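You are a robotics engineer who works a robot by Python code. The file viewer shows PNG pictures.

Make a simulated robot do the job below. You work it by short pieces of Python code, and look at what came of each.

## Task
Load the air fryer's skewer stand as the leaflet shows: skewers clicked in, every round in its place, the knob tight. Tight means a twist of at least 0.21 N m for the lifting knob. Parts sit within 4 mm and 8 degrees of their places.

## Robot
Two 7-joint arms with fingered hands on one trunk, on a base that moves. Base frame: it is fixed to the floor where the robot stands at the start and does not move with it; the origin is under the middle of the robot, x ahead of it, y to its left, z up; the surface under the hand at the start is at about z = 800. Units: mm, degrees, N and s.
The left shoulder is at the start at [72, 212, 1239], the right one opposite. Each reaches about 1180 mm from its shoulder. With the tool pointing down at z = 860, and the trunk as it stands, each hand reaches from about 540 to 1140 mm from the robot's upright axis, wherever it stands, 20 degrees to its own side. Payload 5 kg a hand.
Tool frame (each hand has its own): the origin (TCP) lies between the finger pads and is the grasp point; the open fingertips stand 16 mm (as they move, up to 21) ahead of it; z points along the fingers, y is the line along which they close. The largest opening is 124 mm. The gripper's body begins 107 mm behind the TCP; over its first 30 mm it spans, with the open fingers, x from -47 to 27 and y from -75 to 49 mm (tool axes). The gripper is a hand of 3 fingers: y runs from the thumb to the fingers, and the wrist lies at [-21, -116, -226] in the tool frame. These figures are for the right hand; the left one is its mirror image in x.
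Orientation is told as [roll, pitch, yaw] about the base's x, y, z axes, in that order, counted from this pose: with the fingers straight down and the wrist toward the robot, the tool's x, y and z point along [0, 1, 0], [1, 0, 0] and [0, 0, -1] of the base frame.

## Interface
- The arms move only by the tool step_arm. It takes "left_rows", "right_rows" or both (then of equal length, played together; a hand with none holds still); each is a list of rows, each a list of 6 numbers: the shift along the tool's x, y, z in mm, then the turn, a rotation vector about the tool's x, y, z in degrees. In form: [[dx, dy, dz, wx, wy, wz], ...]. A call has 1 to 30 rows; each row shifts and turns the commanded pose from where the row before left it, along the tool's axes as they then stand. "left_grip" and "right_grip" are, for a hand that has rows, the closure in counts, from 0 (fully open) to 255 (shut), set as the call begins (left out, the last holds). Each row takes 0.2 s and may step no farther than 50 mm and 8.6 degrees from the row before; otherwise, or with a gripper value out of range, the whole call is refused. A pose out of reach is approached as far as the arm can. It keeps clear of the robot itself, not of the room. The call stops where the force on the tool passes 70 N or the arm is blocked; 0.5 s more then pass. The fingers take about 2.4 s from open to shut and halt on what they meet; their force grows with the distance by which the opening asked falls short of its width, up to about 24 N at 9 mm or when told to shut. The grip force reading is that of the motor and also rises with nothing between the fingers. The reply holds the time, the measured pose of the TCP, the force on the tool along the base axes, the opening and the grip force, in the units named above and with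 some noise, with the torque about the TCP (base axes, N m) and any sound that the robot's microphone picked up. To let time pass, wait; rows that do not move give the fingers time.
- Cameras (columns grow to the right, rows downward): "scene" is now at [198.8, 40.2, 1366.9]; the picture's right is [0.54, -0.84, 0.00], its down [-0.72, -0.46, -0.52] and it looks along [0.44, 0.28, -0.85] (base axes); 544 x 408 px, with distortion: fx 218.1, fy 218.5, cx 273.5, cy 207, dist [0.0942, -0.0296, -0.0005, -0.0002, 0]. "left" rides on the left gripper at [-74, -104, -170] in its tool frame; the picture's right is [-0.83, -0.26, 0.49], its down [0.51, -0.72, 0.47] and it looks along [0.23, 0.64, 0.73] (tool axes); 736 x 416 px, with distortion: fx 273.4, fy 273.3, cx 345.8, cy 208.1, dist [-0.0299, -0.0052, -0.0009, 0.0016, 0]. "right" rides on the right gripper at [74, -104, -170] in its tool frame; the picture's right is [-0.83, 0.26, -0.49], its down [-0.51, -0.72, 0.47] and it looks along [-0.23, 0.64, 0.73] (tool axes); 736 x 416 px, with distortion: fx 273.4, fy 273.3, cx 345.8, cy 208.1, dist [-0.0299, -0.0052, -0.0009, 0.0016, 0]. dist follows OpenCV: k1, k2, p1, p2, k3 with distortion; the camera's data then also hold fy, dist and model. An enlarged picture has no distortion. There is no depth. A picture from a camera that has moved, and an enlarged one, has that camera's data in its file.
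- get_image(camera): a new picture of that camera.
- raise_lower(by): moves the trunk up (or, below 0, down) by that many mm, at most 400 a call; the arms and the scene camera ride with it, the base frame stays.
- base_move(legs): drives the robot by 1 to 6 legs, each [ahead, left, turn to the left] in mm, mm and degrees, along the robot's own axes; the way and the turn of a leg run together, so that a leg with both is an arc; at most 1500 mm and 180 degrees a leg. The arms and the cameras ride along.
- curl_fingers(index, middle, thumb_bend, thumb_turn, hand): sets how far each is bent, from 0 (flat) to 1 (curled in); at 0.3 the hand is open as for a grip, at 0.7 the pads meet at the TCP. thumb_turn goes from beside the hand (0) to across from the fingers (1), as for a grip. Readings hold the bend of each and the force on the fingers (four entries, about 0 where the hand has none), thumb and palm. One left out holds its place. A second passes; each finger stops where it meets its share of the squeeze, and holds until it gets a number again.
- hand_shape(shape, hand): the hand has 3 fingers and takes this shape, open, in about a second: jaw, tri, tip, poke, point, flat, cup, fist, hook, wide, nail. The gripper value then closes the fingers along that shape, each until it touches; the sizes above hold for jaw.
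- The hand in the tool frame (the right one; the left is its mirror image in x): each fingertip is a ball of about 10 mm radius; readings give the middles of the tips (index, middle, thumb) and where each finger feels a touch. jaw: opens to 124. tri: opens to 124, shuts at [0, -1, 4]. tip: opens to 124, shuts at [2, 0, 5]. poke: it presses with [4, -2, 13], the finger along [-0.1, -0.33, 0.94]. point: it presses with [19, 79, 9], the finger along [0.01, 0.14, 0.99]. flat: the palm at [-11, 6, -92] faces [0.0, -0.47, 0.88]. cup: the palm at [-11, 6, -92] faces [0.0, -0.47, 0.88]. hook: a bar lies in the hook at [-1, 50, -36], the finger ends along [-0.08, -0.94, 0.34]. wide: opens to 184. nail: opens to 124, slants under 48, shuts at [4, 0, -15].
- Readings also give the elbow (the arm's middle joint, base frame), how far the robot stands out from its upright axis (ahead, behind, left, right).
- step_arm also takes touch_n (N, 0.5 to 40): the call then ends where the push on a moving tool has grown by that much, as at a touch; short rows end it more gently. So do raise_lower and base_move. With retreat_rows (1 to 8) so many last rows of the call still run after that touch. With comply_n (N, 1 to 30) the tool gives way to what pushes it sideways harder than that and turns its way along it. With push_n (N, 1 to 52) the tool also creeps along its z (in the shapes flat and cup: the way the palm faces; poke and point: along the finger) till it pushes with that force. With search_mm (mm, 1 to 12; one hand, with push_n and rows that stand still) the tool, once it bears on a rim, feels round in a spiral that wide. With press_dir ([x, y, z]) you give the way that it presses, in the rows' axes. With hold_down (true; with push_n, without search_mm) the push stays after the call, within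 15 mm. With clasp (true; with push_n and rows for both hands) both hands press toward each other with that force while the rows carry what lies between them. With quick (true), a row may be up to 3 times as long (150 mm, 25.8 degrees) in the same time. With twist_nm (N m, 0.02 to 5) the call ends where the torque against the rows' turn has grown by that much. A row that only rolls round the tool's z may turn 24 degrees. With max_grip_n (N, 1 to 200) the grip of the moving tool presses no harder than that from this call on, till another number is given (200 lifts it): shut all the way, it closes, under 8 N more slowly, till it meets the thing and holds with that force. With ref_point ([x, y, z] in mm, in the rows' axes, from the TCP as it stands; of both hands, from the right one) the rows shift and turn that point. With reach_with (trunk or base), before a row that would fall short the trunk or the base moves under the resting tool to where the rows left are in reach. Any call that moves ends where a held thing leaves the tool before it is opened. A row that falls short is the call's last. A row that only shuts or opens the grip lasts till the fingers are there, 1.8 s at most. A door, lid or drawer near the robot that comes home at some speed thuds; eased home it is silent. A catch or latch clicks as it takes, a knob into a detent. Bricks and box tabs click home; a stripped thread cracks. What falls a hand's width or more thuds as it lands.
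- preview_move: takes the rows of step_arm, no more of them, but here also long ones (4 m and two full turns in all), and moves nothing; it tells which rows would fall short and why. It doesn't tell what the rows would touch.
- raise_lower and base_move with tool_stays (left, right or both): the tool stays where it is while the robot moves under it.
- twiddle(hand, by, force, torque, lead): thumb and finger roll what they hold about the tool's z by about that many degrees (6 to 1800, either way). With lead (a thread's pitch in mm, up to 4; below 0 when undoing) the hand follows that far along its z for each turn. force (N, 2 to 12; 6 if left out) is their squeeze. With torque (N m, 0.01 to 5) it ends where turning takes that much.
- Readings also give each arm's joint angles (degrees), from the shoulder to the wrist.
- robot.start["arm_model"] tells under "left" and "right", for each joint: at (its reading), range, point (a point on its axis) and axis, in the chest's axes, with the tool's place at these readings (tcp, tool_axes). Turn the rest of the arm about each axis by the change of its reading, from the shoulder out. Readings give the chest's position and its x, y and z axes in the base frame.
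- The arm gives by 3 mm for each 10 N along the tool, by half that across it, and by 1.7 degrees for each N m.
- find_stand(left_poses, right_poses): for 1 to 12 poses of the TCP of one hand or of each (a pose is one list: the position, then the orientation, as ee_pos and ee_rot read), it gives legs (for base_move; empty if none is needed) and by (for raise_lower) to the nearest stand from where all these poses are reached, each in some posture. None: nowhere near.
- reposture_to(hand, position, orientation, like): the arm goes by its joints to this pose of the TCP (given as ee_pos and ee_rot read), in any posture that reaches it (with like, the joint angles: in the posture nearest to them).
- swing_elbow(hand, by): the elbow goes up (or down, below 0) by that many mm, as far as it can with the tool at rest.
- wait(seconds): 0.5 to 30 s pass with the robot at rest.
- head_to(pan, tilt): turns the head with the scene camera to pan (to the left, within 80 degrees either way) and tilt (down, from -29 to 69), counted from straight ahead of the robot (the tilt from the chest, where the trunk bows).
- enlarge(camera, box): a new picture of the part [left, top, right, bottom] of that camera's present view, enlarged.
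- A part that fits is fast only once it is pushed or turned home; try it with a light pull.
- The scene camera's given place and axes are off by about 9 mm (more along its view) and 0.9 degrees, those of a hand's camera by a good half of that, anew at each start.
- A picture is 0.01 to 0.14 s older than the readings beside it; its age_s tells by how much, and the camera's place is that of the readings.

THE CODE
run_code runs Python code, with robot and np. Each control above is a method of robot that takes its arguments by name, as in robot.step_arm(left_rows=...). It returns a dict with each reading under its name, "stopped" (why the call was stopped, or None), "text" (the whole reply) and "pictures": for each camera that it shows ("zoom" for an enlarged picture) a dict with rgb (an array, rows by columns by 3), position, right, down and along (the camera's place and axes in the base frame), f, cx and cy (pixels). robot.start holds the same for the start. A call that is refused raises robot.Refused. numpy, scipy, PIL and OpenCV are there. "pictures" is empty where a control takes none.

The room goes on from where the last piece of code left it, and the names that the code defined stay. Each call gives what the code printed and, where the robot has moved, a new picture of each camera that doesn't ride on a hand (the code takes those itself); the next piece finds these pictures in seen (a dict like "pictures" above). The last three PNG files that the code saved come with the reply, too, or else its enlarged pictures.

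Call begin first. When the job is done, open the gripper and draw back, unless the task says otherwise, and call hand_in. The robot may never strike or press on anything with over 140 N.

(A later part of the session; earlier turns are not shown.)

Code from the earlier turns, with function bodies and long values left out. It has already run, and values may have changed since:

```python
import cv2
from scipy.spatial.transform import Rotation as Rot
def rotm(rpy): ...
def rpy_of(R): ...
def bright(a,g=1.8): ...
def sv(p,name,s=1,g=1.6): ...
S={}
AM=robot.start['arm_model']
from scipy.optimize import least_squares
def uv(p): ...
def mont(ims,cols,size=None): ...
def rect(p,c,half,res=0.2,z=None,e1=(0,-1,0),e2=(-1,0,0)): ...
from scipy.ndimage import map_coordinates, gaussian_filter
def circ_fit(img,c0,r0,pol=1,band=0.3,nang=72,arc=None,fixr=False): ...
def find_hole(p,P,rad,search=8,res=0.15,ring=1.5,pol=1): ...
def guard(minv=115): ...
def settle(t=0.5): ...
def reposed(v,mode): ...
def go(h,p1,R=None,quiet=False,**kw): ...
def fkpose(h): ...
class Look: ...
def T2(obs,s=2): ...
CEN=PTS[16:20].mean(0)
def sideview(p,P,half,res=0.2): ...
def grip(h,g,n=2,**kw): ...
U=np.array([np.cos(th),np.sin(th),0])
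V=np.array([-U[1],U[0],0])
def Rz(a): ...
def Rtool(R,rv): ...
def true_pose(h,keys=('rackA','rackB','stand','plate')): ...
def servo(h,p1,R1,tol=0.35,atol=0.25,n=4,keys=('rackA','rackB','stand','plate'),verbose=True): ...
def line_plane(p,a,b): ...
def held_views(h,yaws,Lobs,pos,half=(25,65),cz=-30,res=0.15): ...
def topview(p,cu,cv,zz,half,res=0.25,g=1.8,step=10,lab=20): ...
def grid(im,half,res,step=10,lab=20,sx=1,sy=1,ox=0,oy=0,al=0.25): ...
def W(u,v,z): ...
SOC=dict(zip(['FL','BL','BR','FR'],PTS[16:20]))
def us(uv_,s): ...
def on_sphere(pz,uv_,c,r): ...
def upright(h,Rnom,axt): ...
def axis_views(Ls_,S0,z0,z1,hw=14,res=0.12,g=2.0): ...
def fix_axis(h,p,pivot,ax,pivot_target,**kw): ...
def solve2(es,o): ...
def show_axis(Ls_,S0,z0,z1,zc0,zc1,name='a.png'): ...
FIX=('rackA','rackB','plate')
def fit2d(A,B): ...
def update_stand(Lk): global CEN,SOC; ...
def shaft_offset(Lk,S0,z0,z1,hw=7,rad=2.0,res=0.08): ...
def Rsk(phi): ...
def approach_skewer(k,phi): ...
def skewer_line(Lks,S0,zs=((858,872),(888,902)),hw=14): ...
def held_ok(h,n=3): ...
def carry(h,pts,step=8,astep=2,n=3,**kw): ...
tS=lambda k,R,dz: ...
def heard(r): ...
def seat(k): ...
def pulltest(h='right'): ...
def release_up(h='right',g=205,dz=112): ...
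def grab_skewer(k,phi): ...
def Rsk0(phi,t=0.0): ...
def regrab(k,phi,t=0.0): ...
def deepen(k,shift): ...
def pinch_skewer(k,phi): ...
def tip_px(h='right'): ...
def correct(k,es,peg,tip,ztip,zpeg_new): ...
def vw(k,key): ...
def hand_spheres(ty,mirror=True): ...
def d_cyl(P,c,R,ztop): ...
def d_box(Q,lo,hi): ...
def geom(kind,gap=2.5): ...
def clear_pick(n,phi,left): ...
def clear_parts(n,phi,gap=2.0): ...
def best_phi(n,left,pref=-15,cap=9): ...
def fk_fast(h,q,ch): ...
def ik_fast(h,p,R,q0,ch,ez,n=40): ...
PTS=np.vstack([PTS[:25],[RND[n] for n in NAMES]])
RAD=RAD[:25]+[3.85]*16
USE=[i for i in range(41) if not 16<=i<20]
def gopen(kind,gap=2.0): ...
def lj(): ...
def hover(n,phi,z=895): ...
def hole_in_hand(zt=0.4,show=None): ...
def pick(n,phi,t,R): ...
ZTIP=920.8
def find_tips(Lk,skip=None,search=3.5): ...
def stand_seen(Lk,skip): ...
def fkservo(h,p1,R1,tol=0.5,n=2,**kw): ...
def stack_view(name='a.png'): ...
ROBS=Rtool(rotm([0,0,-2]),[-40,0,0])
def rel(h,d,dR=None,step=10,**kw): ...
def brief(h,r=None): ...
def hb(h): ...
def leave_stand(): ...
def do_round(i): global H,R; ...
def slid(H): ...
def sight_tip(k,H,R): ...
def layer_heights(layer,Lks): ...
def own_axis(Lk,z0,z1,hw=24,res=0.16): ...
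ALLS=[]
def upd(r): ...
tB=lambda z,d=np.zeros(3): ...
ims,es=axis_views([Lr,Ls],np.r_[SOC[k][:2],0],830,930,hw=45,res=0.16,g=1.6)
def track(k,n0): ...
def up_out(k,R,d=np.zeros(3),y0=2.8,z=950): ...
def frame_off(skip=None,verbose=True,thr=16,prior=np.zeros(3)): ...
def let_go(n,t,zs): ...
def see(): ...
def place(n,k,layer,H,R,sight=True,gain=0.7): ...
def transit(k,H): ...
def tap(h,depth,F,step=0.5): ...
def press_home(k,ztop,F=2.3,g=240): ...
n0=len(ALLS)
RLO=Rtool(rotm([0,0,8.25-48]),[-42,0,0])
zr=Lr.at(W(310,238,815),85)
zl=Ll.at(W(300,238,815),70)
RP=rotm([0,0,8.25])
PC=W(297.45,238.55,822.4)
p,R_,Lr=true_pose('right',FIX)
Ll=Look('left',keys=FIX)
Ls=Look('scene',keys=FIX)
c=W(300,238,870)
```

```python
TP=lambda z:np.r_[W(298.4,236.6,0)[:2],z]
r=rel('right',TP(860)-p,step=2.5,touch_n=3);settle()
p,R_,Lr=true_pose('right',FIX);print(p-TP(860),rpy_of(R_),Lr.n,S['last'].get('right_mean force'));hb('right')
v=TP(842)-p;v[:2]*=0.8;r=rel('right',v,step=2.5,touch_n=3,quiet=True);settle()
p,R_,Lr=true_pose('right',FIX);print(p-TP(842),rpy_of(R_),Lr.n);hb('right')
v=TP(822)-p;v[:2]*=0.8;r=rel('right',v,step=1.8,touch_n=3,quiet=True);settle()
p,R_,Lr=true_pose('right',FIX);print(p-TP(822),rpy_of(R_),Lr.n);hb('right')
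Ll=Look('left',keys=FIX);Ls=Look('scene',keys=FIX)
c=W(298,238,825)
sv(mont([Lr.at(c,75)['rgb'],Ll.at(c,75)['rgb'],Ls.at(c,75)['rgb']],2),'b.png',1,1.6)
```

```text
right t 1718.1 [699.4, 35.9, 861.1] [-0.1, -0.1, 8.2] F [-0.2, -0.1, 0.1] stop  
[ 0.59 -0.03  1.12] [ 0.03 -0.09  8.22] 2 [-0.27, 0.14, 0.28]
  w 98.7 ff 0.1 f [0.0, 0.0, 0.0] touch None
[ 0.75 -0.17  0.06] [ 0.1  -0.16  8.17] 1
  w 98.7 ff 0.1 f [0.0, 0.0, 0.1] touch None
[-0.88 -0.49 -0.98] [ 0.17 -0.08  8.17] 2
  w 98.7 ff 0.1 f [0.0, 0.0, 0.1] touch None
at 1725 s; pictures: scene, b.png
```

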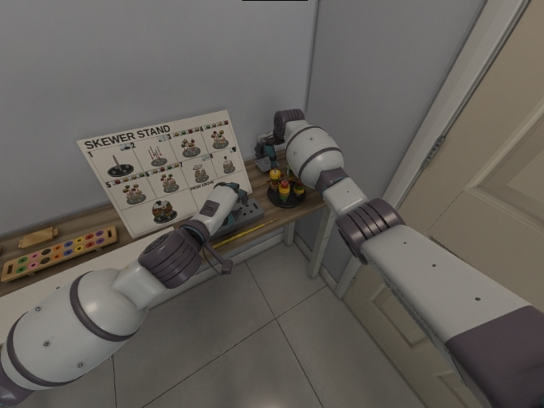

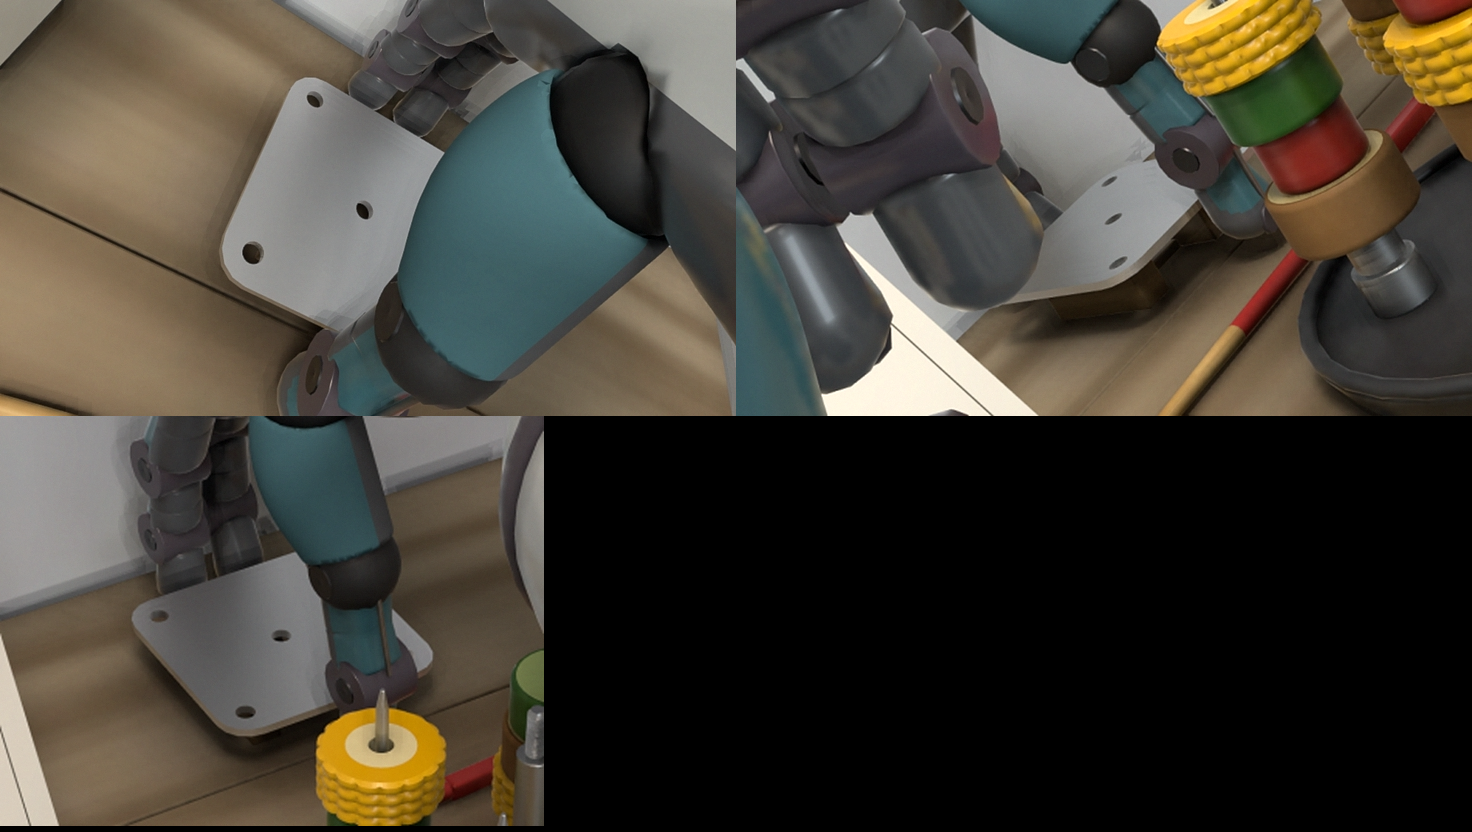

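```python
settle(1);F0=np.array(S['last'].get('right_mean force'));print('F0',F0)
grip('right',255,n=6,max_grip_n=8);settle();hb('right');print(S['right_fingertips'])
assert held_ok('right')
for i in range(20,25): 
    if i in USE: USE.remove(i)
FIX=('rackA','rackB')
rel('right',[0,0,6],step=1,quiet=True);settle(1);hb('right');print(S['last'].get('right_mean force'))
Lr=Look('right',refine=False);i0=Lr.at(c,75)
settle(4);hb('right');print(S['last'].get('right_mean force'))
Lr=Look('right',refine=False);Ll=Look('left',keys=FIX);Ls=Look('scene',keys=FIX)
sv(mont([i0['rgb'],Lr.at(c,75)['rgb'],Ll.at(c,75)['rgb'],Ls.at(c,75)['rgb']],2),'b.png',1,1.6)
```

```text
F0 [ 0.1  -0.09 -0.07]
  w 69.6 ff 8.5 f [6.6, 0.6, 7.1] touch [[13.0, 44.5, -12.0], [-11.9, 45.9, -12.0], [-0.9, -40.0, -0.3]]
[[12.5, 44.8, 5.3], [-12.3, 40.2, 4.7], [-0.1, -47.4, 3.7]]
  w 69.6 ff 8.3 f [7.1, 0.3, 7.5] touch [[12.5, 43.7, -12.0], None, [0.5, -39.9, -0.1]]
[-0.02, -0.23, -0.46]
  w 69.5 ff 8.2 f [7.0, 0.5, 7.4] touch [[12.9, 44.2, -12.4], [-11.9, 45.5, -11.6], [0.1, -40.6, -0.9]]
[-0.03, -0.13, -0.61]
at 1735 s; pictures: scene, b.png
```

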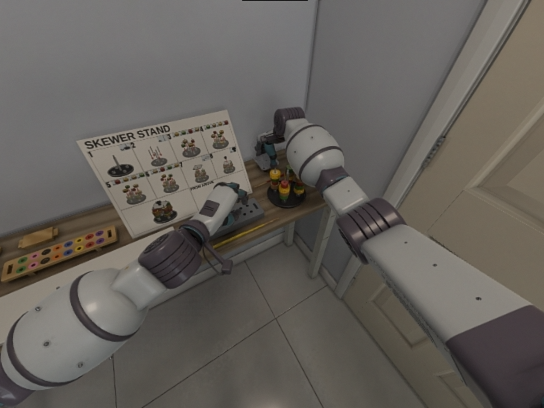

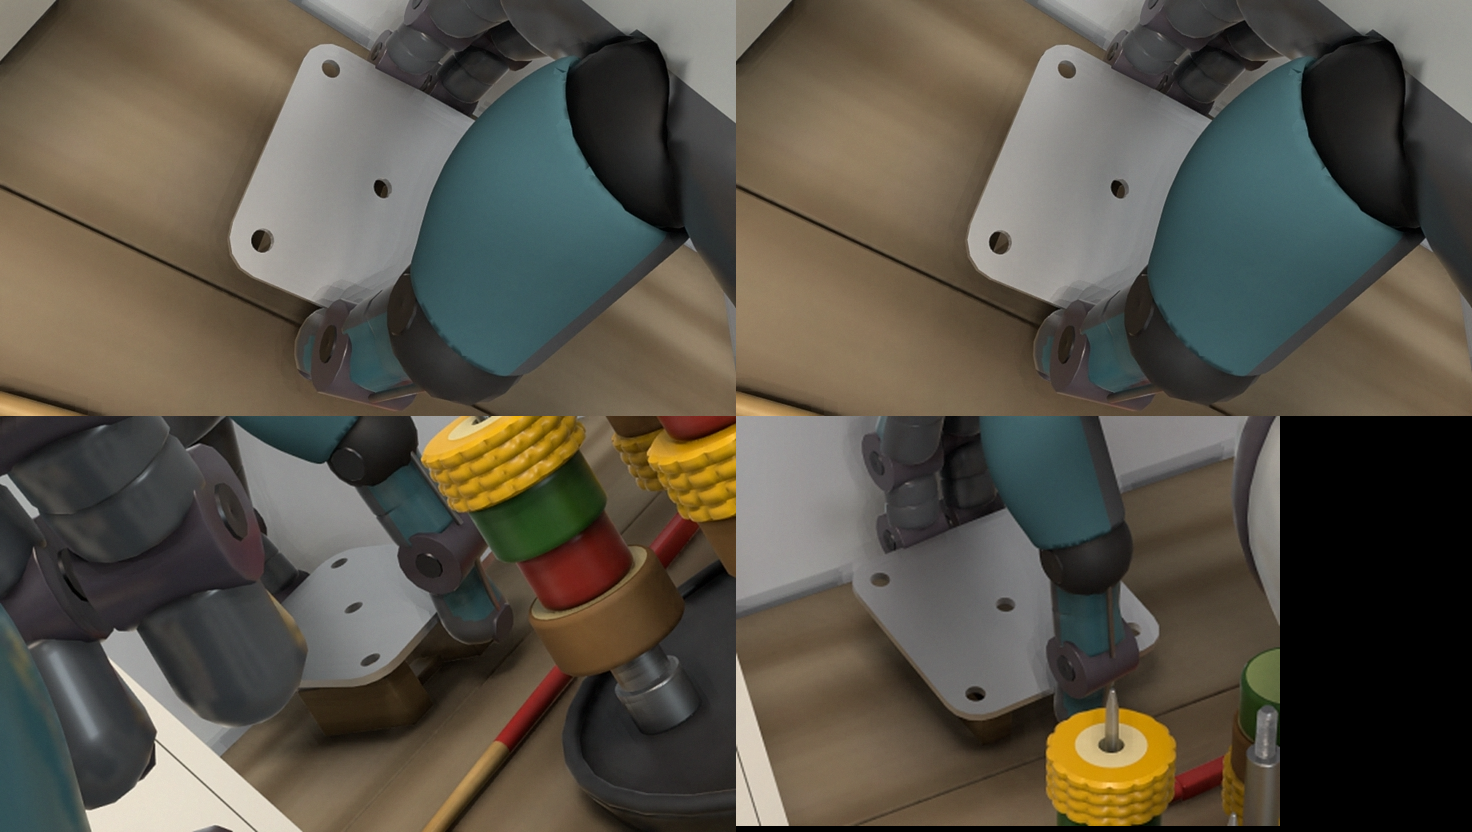

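```python
n0=len(ALLS)
r=rel('right',[0,0,-6.5],step=0.6,touch_n=2);settle();print(S['last'].get('right_mean force'));hb('right')
for g in (100,88,76,55): grip('right',g,n=1,max_grip_n=8);hb('right')
settle();print(ALLS[n0:])
Lr=Look('right',refine=False);Ll=Look('left',keys=FIX);Ls=Look('scene',keys=FIX)
zs=Ls.at(c,75)
sv(mont([Lr.at(c,75)['rgb'],Ll.at(c,75)['rgb'],zs['rgb']],2),'b.png',1,1.6)
sv(topview(zs,300,238,822.4,(60,60),0.2,g=1.6,step=5,lab=20),'a.png',g=1)
```

```text
right t 1736.9 [699.1, 34.6, 820.6] [-0.1, -0.1, 8.2] F [1.4, -0.7, -0.2] stop  
[-0.04, -0.39, -0.86]
  w 69.5 ff 8.0 f [7.0, 0.5, 7.5] touch [[13.6, 44.5, -12.1], [-12.0, 45.4, -11.6], [-0.2, -39.8, -0.3]]
  w 74.9 ff 0.1 f [0.4, 0.1, 0.4] touch [[12.5, 44.0, -10.2], None, [0.1, -41.4, 1.3]]
  w 80.5 ff 0.0 f [0.0, 0.2, 0.2] touch None
  w 87.6 ff 0.0 f [0.0, 0.1, 0.0] touch None
  w 97.3 ff 0.1 f [0.0, 0.0, 0.0] touch None
[]
at 1741 s; pictures: scene, b.png, a.png
```

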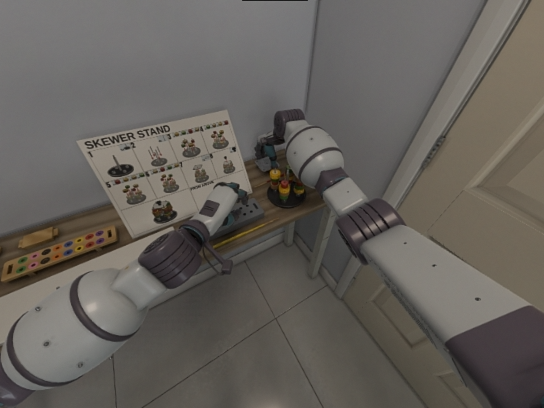

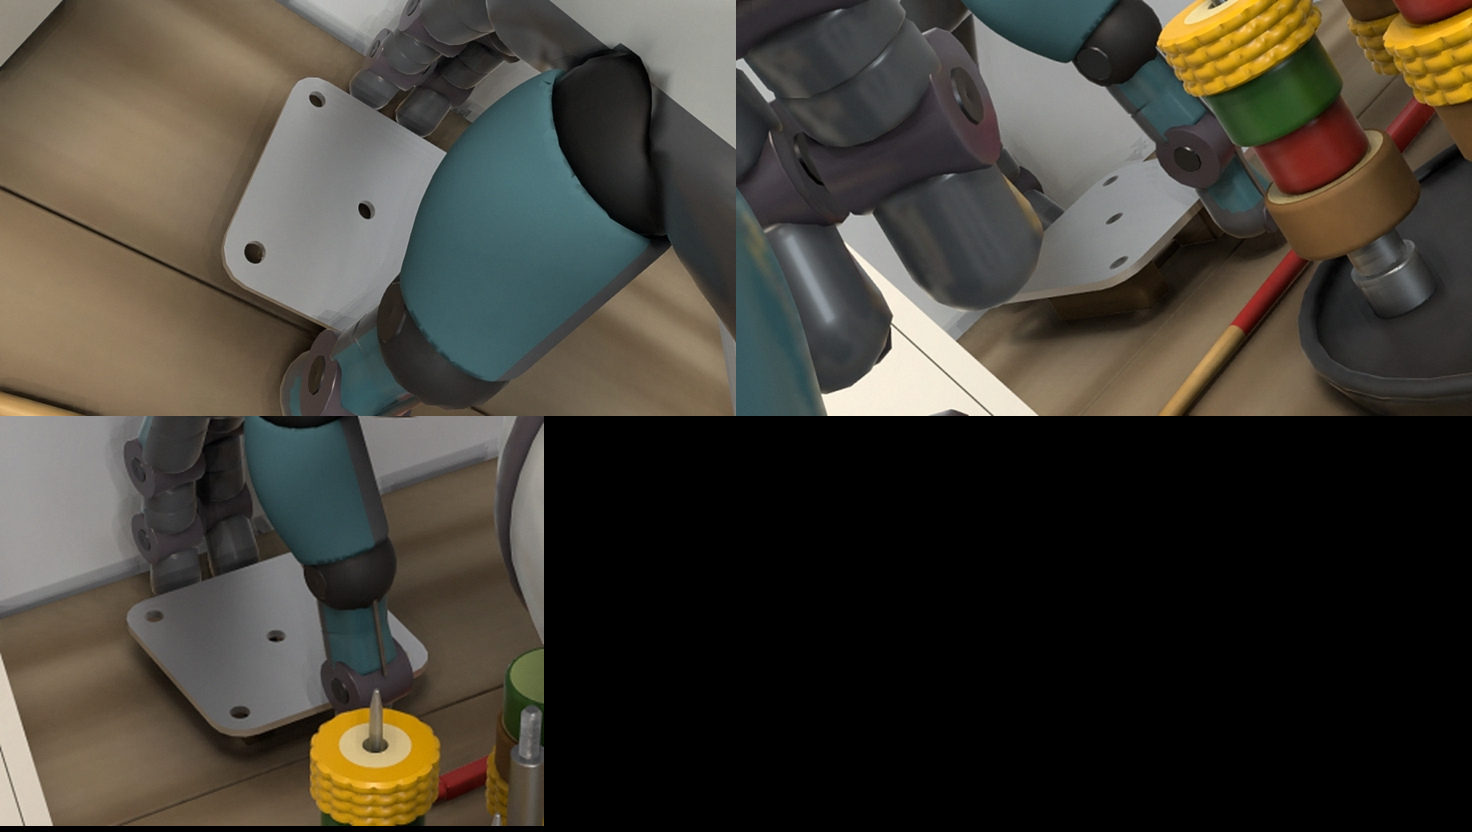

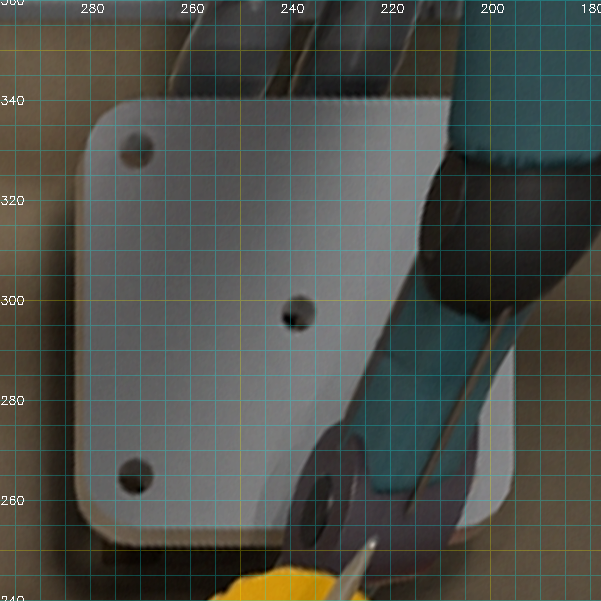

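```python
PH=np.array([[32.5,-32.5,0],[32.5,32.5,0],[0,0,0]])   # FL, BL, centre in plate axes (x left, y back, z down like the tool)
def plate_in_hand(x0,verbose=True,show=False):
    """x0: tx,ty,tz,rx,ry,rz of the plate's top centre in the tool frame"""
    Lk=Look('right',refine=False);p,R=Lk.tool();x=np.array(x0,float)
    def wp(x,Q): return p+(R@(x[:3]+Rot.from_rotvec(x[3:],degrees=True).apply(Q)).T).T
    Zs=[Lk.at(P,12) for P in wp(x,PH)];vis=[]
    for it in range(2):
        ob=[];Rp=R@Rot.from_rotvec(x[3:],degrees=True).as_matrix();vis=[]
        for Q,P,z in zip(PH,wp(x,PH),Zs):
            half=9;res=0.1;e1=-Rp[:,0];e2=-Rp[:,1]
            im=gaussian_filter(rect(z,P,half,res,e1=e1,e2=e2).astype(np.float32),(1.2,1.2,0))
            ref=np.median(np.r_[im[:8].reshape(-1,3),im[-8:].reshape(-1,3),im[:,:8].reshape(-1,3),im[:,-8:].reshape(-1,3)],0)
            dif=np.minimum(np.linalg.norm(im-ref,axis=2),22).astype(np.float32)
            n=int(4.6/res);yy,xx=np.mgrid[-n:n+1,-n:n+1];rr=np.hypot(xx,yy)*res
            T=np.where(rr<3.5,1.,-1.)*(rr<=4.6);T=(T-T[rr<=4.6].mean()*(rr<=4.6)).astype(np.float32)
            cc=cv2.matchTemplate(dif,T,cv2.TM_CCORR);y_,x_=np.unravel_index(cc.argmax(),cc.shape)
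            cp,r_,q,w=circ_fit(dif,(x_+n,y_+n),3.55/res,-1,band=0.2,fixr=True)
            X=P+e1*(cp[0]*res-half)+e2*(cp[1]*res-half);ob.append((Q,X,q))
            v=bright(im,1.5).copy();cv2.circle(v,(int(cp[0]),int(cp[1])),int(3.55/res),(255,0,255),1);vis.append(v)
        cam=Lk.full['position']
        def f(y):
            out=[]
            for (Q,X,q),P in zip(ob,wp(y,PH)):
                u=(X-cam)/np.linalg.norm(X-cam);v=P-cam;out+=list((v-(v@u)*u)/0.08)
            return np.r_[out,(y[2]-x0[2])/2,(y[3:5]-x0[3:5])/0.7]
        o=least_squares(f,x);x=o.x
    if verbose: print('  plate',x.round(2),'q',[round(a[2],2) for a in ob],'res %.2f'%(np.abs(o.fun[:9]).max()*0.08))
    return x,vis,Lk
X0,vis,Lk=plate_in_hand([2,-1,-1.5,0,0,0])
rel('right',[0,0,7],step=2,quiet=True);rel('right',[0,0,-7+(2.3-X0[2])],step=1,quiet=True);settle()
X1,vis2,Lk=plate_in_hand([2,-1,2.3,0,0,0])
sv(mont(vis+vis2,3),'a.png',g=1)
```

```text
plate [ 2.15 -0.17 -1.14 -0.07 -0.03  0.04] q [np.float64(0.78), np.float64(0.64), np.float64(0.81)] res 0.01
  plate [ 1.64 -0.48  2.07 -0.1  -0.05  0.05] q [np.float64(0.71), np.float64(0.67), np.float64(0.76)] res 0.00
at 1744 s; pictures: scene, a.png
```

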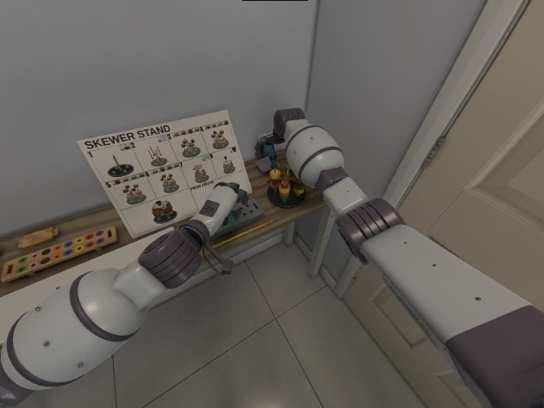

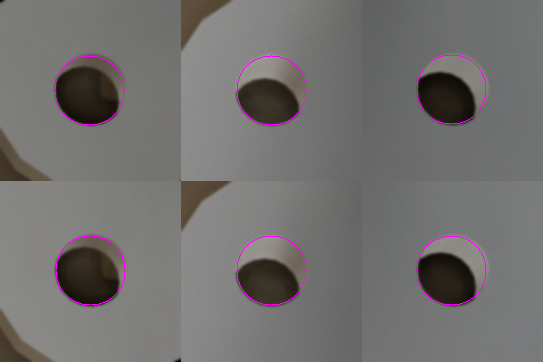

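```python
grip('right',255,n=6,max_grip_n=4);settle();hb('right');print(S['right_fingertips'])
X1,vis,Lk=plate_in_hand(X1)
if held_ok('right',2):
    rel('right',[0,0,4],step=1,quiet=True);settle(1);hb('right');print(S['last'].get('right_mean force'))
    X2,vis,Lk=plate_in_hand(X1)
    settle(6);hb('right');X3,vis,Lk=plate_in_hand(X2)
Ll=Look('left',keys=FIX);Ls=Look('scene',keys=FIX)
sv(mont([Lk.at(c,75)['rgb'],Ll.at(c,75)['rgb'],Ls.at(c,75)['rgb']],2),'b.png',1,1.6)
```

```text
w 81.3 ff 3.7 f [2.0, 1.9, 4.0] touch [[12.3, 41.2, 4.2], [-11.9, 41.3, 3.5], [0.5, -45.4, 3.8]]
[[11.7, 48.8, 4.9], [-12.0, 49.5, 6.2], [0.1, -53.2, 3.1]]
  plate [ 1.58 -1.84  1.7  -0.02  0.04  0.09] q [np.float64(0.72), np.float64(0.67), np.float64(0.85)] res 0.01
  w 81.3 ff 3.9 f [2.0, 1.8, 4.0] touch [[11.5, 41.3, 3.7], [-12.3, 41.2, 4.3], [0.0, -44.7, 4.2]]
[-0.06, 0.12, -0.72]
  plate [ 1.44 -1.61  2.05  0.09  0.74  0.06] q [np.float64(0.56), np.float64(0.67), np.float64(0.76)] res 0.03
  w 81.3 ff 4.4 f [2.0, 1.9, 4.1] touch [[11.7, 41.0, 4.1], [-11.8, 42.1, 3.8], [-0.2, -45.3, 2.7]]
  plate [ 1.43 -1.58  2.16  0.11  0.92  0.05] q [np.float64(0.53), np.float64(0.65), np.float64(0.65)] res 0.01
at 1755 s; pictures: scene, b.png
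```

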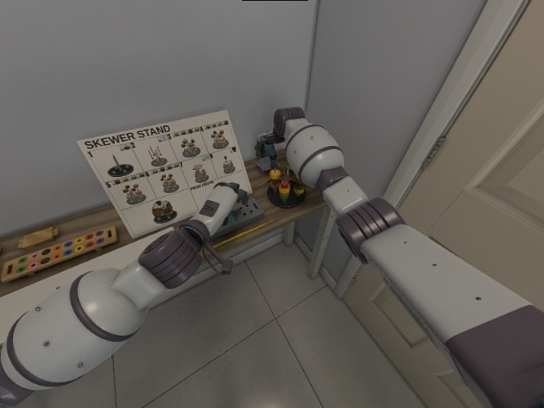

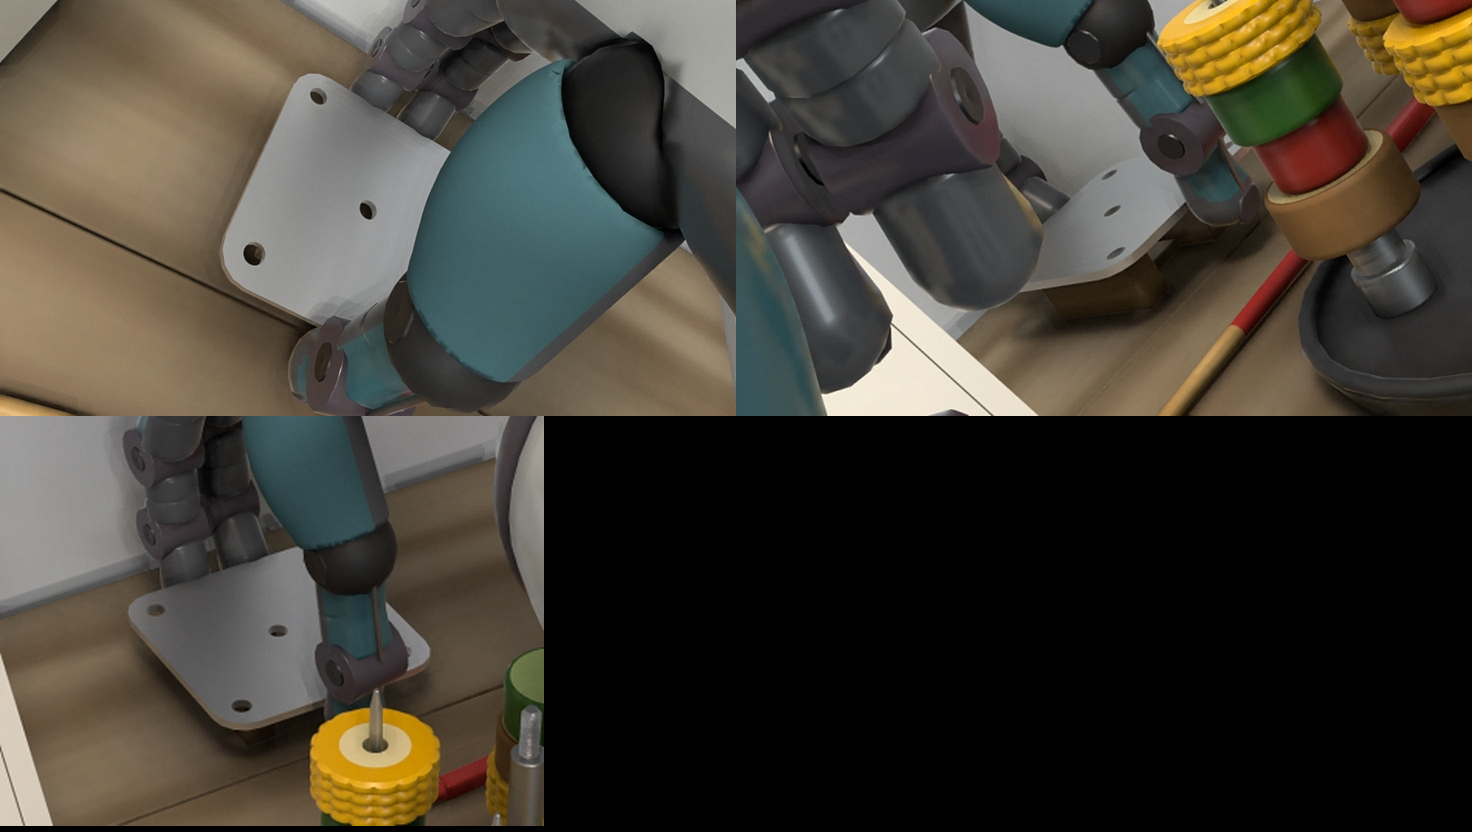

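```python
n0=len(ALLS)
assert carry('right',[(W(294,236.6,850),RP)],step=5)
X3,vis,Lk=plate_in_hand(X3)
assert carry('right',[(W(280,236,962),RP),(W(175,228,975),RP)],step=11)
settle();hb('right');X3,vis,Lk=plate_in_hand(X3);print(uv(S['right_elbow']))
Lr=Look('right',keys=FIX,verbose=True);Ll=Look('left',keys=FIX,verbose=True);Ls=Look('scene',keys=FIX,verbose=True)
for Lk in (Lr,Ll,Ls):
    T=find_tips(Lk);print(Lk.cam,{m:((T[m][0]-np.r_[SOC[m][:2],ZTIP])[:2].round(2).tolist(),round(float(T[m][1]))) for m in T})
sv(mont([Lr.full['rgb'],Lr.at(np.r_[CEN[:2],915],55)['rgb']],2),'b.png',1,1.5)
ims,es=axis_views([Lr,Ll,Ls],CEN,895,930,hw=12,res=0.06,g=1.5);sv(mont(ims,3),'a.png',g=1);print(CEN,np.mean([SOC[k][:2] for k in SOC],0),ALLS[n0:])
```

```text
plate [ 1.49 -1.76  1.73  0.19  0.77  0.07] q [np.float64(0.93), np.float64(0.69), np.float64(0.93)] res 0.01
  right t 1759.8 [654.4, 25.5, 967.7] [0.0, 0.0, 8.4] F [0.0, -0.2, -0.3] stop stopped in row 5 (right hand): the held thing left the tool; the comma ['heard: thud', 'stopped in row 5 (right hand): the held thing left the tool; the commanded pose is now the measured one']
carry broke off
  right t 1759.8 [654.4, 25.5, 967.7] [0.0, 0.0, 8.4] F [0.0, -0.2, -0.3] stop stopped in row 5 (right hand): the held thing left the tool; the comma ['heard: thud', 'stopped in row 5 (right hand): the held thing left the tool; the commanded pose is now the measured one']
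  w 65.0 ff 0.1 f [0.0, 0.0, 0.0] touch None
Traceback (most recent call last):
  File "code150", line 4, in <module>
    assert carry('right',[(W(280,236,962),RP),(W(175,228,975),RP)],step=11)
           ~~~~~^^^^^^^^^^^^^^^^^^^^^^^^^^^^^^^^^^^^^^^^^^^^^^^^^^^^^^^^^^^
AssertionError
at 1760 s; pictures: scene, 3740_zoom.png, 3741_zoom.png, 3742_zoom.png
```

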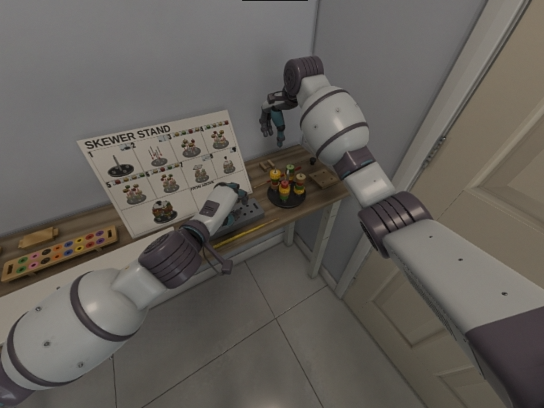

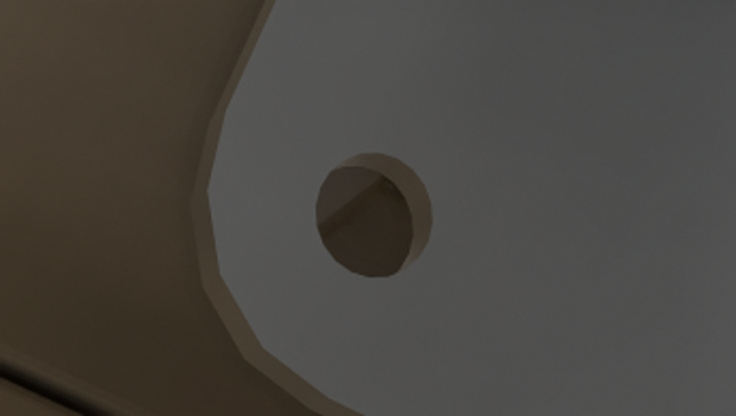

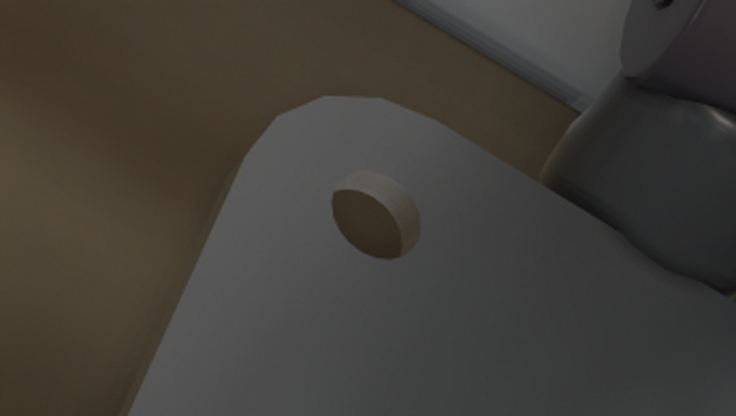

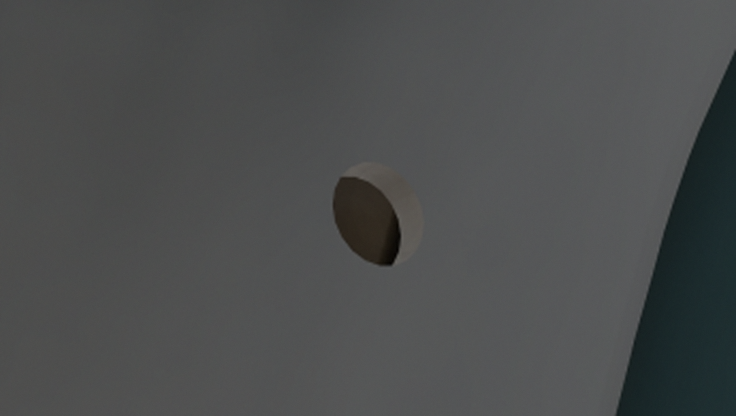

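```python
print(ALLS[n0:]);settle(1)
Lr=Look('right',keys=FIX);Ll=Look('left',keys=FIX);Ls=Look('scene',keys=FIX)
c=W(260,200,815)
sv(mont([Lr.full['rgb'],Ll.full['rgb']],2),'a.png',1,1.5)
sv(Ls.at(W(220,200,815),230)['rgb'],'b.png',2,1.5)
```

```text
[(1759.8, 'heard: thud', [400.0, 237.8, 923.9])]
right no landmarks
at 1763 s; pictures: scene, a.png, b.png
```

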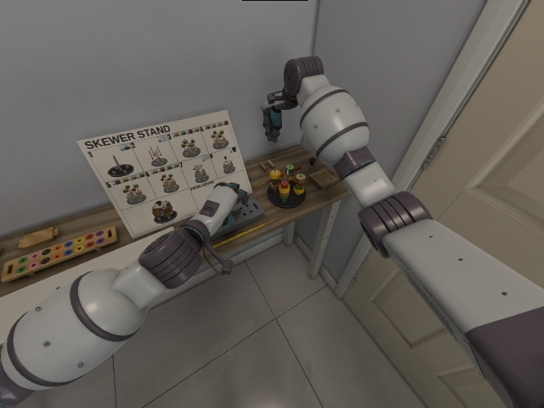

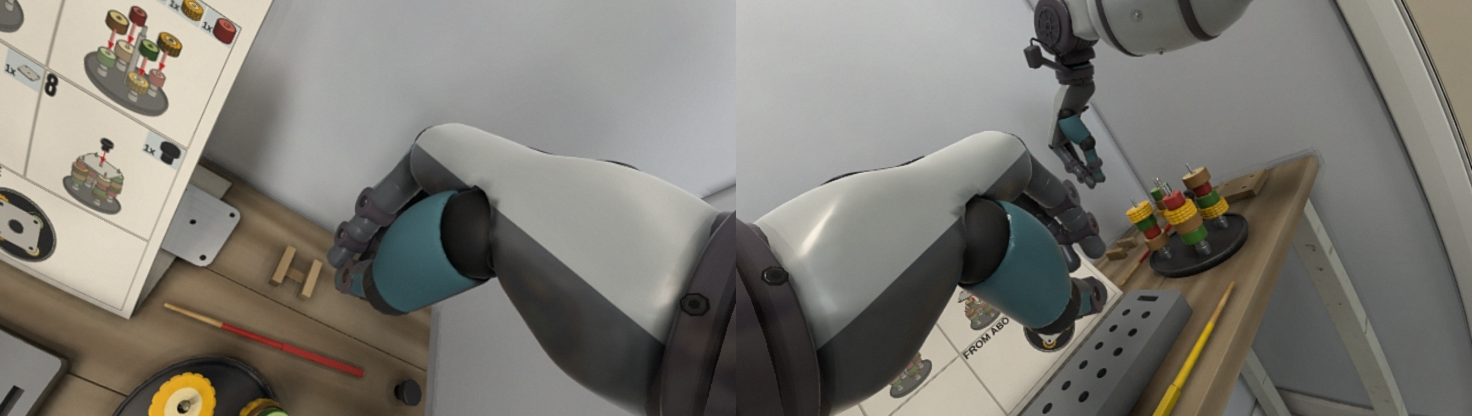

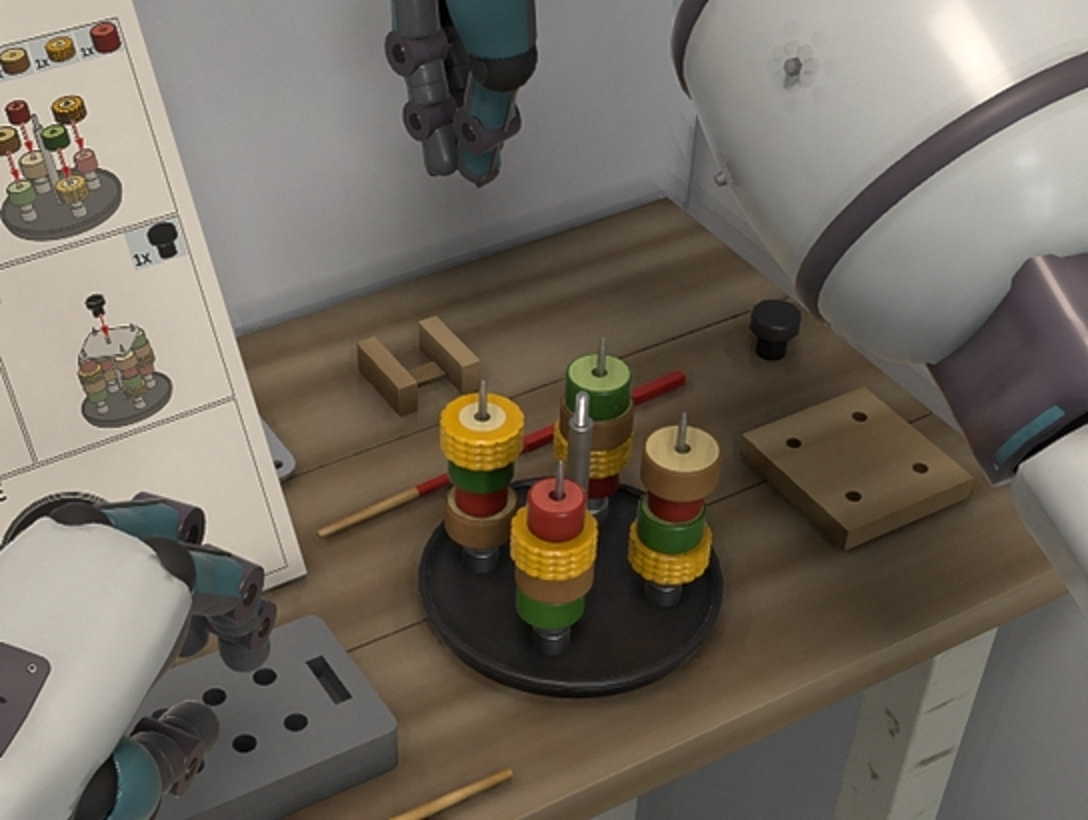

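```python
c=W(290,370,802)
zr=Lr.at(c,110)
sv(zr['rgb'],'b.png',1.6,1.8)
sv(topview(zr,290,350,801.7,(110,110),0.25,g=1.8,step=10,lab=20),'a.png',g=1)
print(uv(S['right_ee_pos']))
```

```text
[250.05 231.82 168.8 ]
at 1763 s; pictures: b.png, a.png
```

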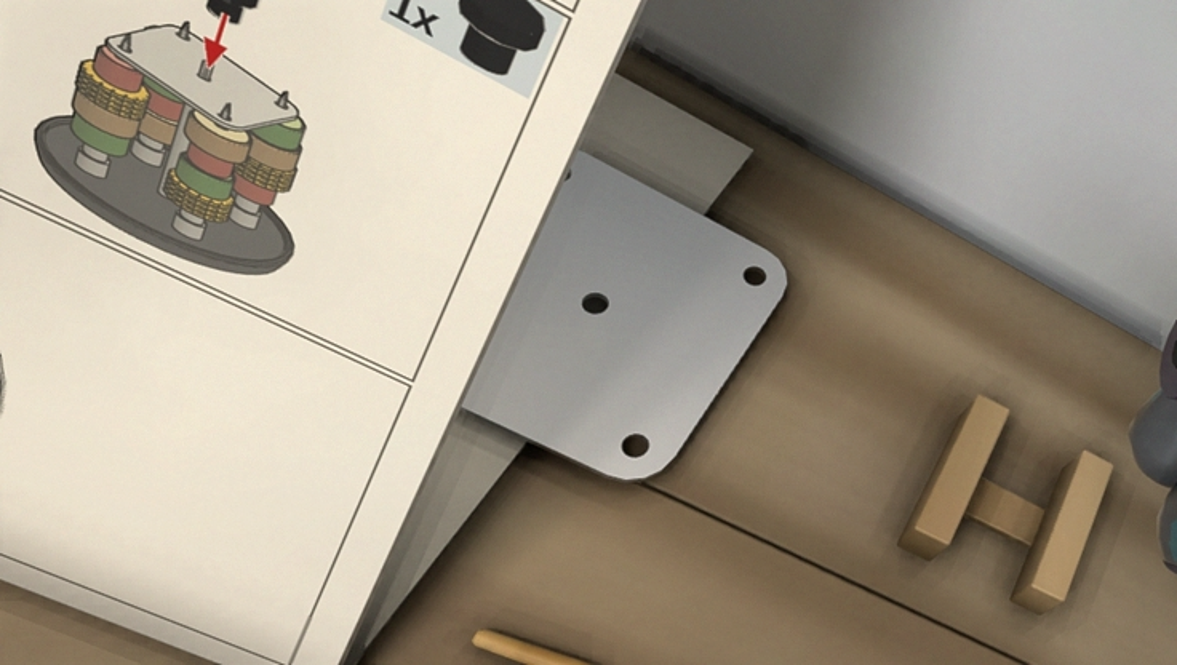

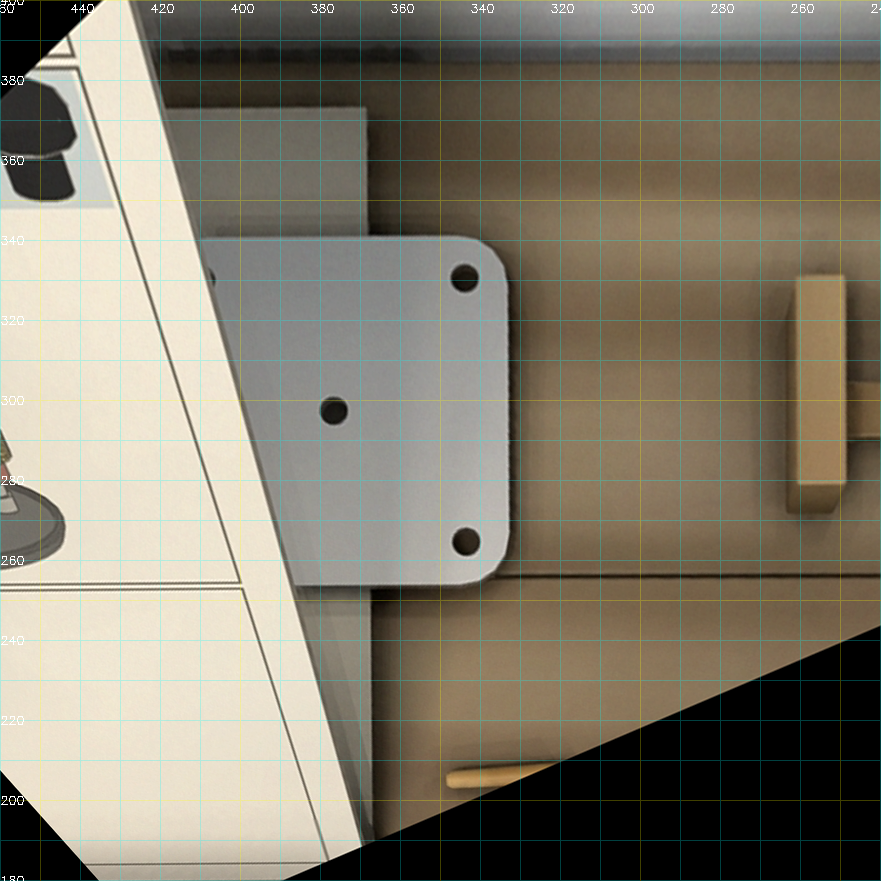

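```python
go('right',W(150,200,1030),RP,step=20,quiet=True,grip=200,max_grip_n=200);guard(140)
go('left',W(-30,520,960),RLO,step=15,quiet=True);settle()
Lr=Look('right',keys=FIX,verbose=True);Ls=Look('scene',keys=FIX,verbose=True);Ll=Look('left',keys=FIX,verbose=True)
zs=Ls.at([W(-10,0,800),W(-10,520,800),W(390,0,800),W(390,480,800)],10)
sv(np.hstack([topview(Lr.full,190,260,801,(260,215),0.7,g=1.6,step=10,lab=50),topview(zs,190,260,801,(260,215),0.7,g=1.6,step=10,lab=50)]),'a.png',g=1)
sv(mont([Lr.full['rgb'],Ll.full['rgb']],2),'b.png',1,1.5)
print(np.array(AM['right']['range']))
```

```text
right landmarks 5 rms 0.01 d [ 0.03 -0.05  0.   -0.63 -0.18 -0.15]
scene landmarks 4 rms 0.02 d [-0.   -0.    0.01  0.04 -0.12  0.22]
left landmarks 13 rms 0.01 d [-0.02 -0.01 -0.03  0.06  0.32 -0.02]
[[ -66.  170.]
 [ -23.  147.]
 [-147.  147.]
 [   2.  144.]
 [-164.  164.]
 [-115.  115.]
 [-172.  172.]]
at 1767 s; pictures: scene, a.png, b.png
```

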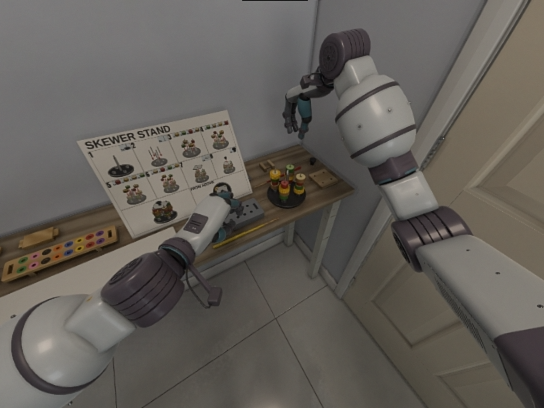

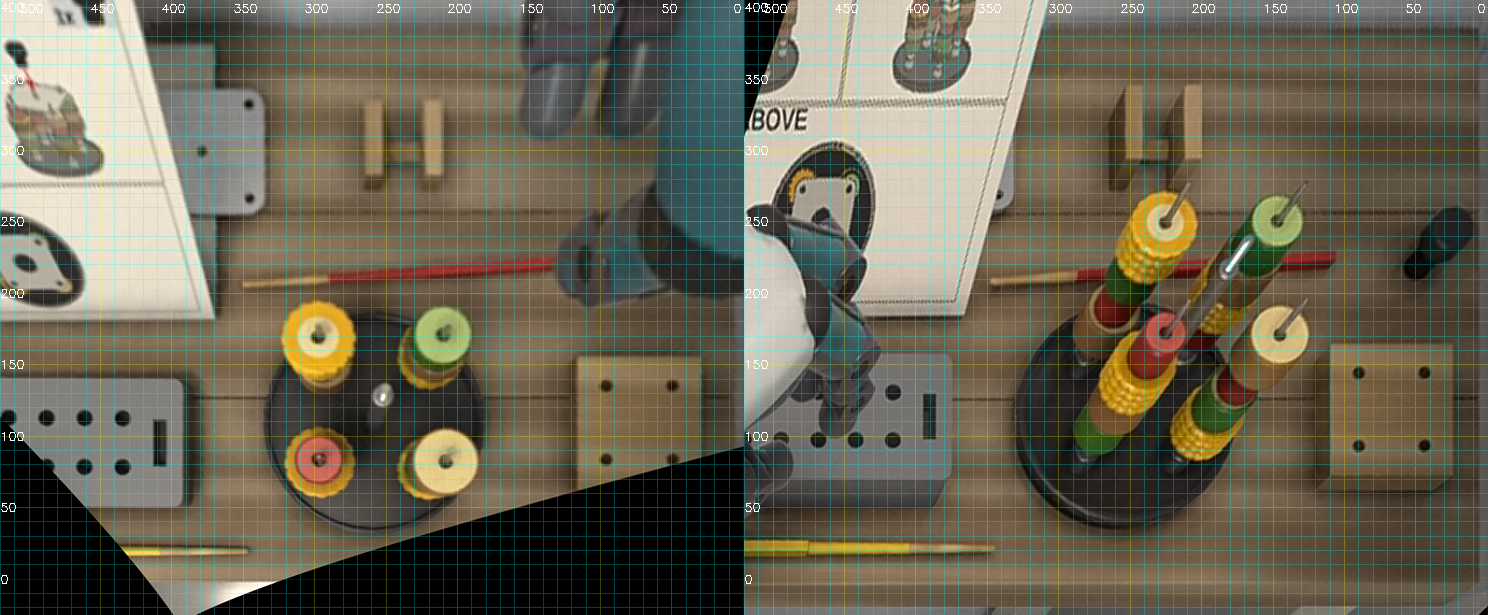

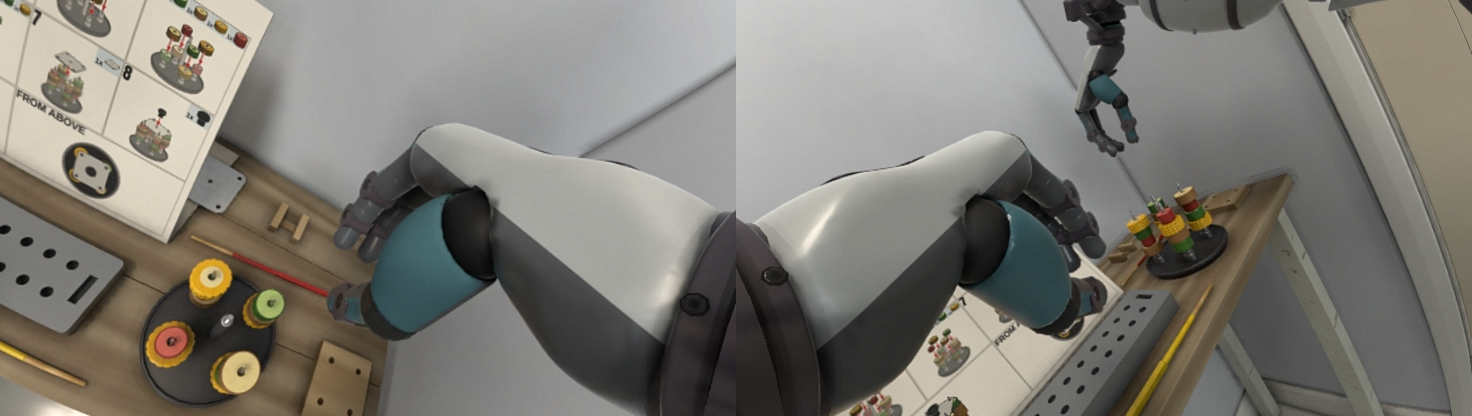

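```python
upd(robot.hand_shape(shape='poke',hand='right'));settle();print(S['right_fingertips'],S['right_bend'])
p,R_=fkpose('right')
Ll=Look('left',keys=FIX);Ls=Look('scene',keys=FIX);Lr=Look('right',refine=False)
c=p+R_@[0,0,-25]
z=Ll.at(c,60);im,e1=sideview(z,c,(65,60),0.2);print(e1@U,e1@V)
sv(mont([grid(bright(im,1.6),(65,60),0.2,step=5,lab=10,sy=-1,oy=25,al=0.2),Ls.at(c,60)['rgb']*1],2),'a.png',g=1)
sv(Lr.full['rgb'],'b.png',1,1.5)
```

```text
[[4.7, 5.7, 5.3], [-13.0, -5.2, -56.9], [10.1, -3.2, -49.7]] [0.7, 0.93, 1.0, 0.99]
-0.751974746907696 -0.6591919144021009
at 1769 s; pictures: scene, a.png, b.png
```

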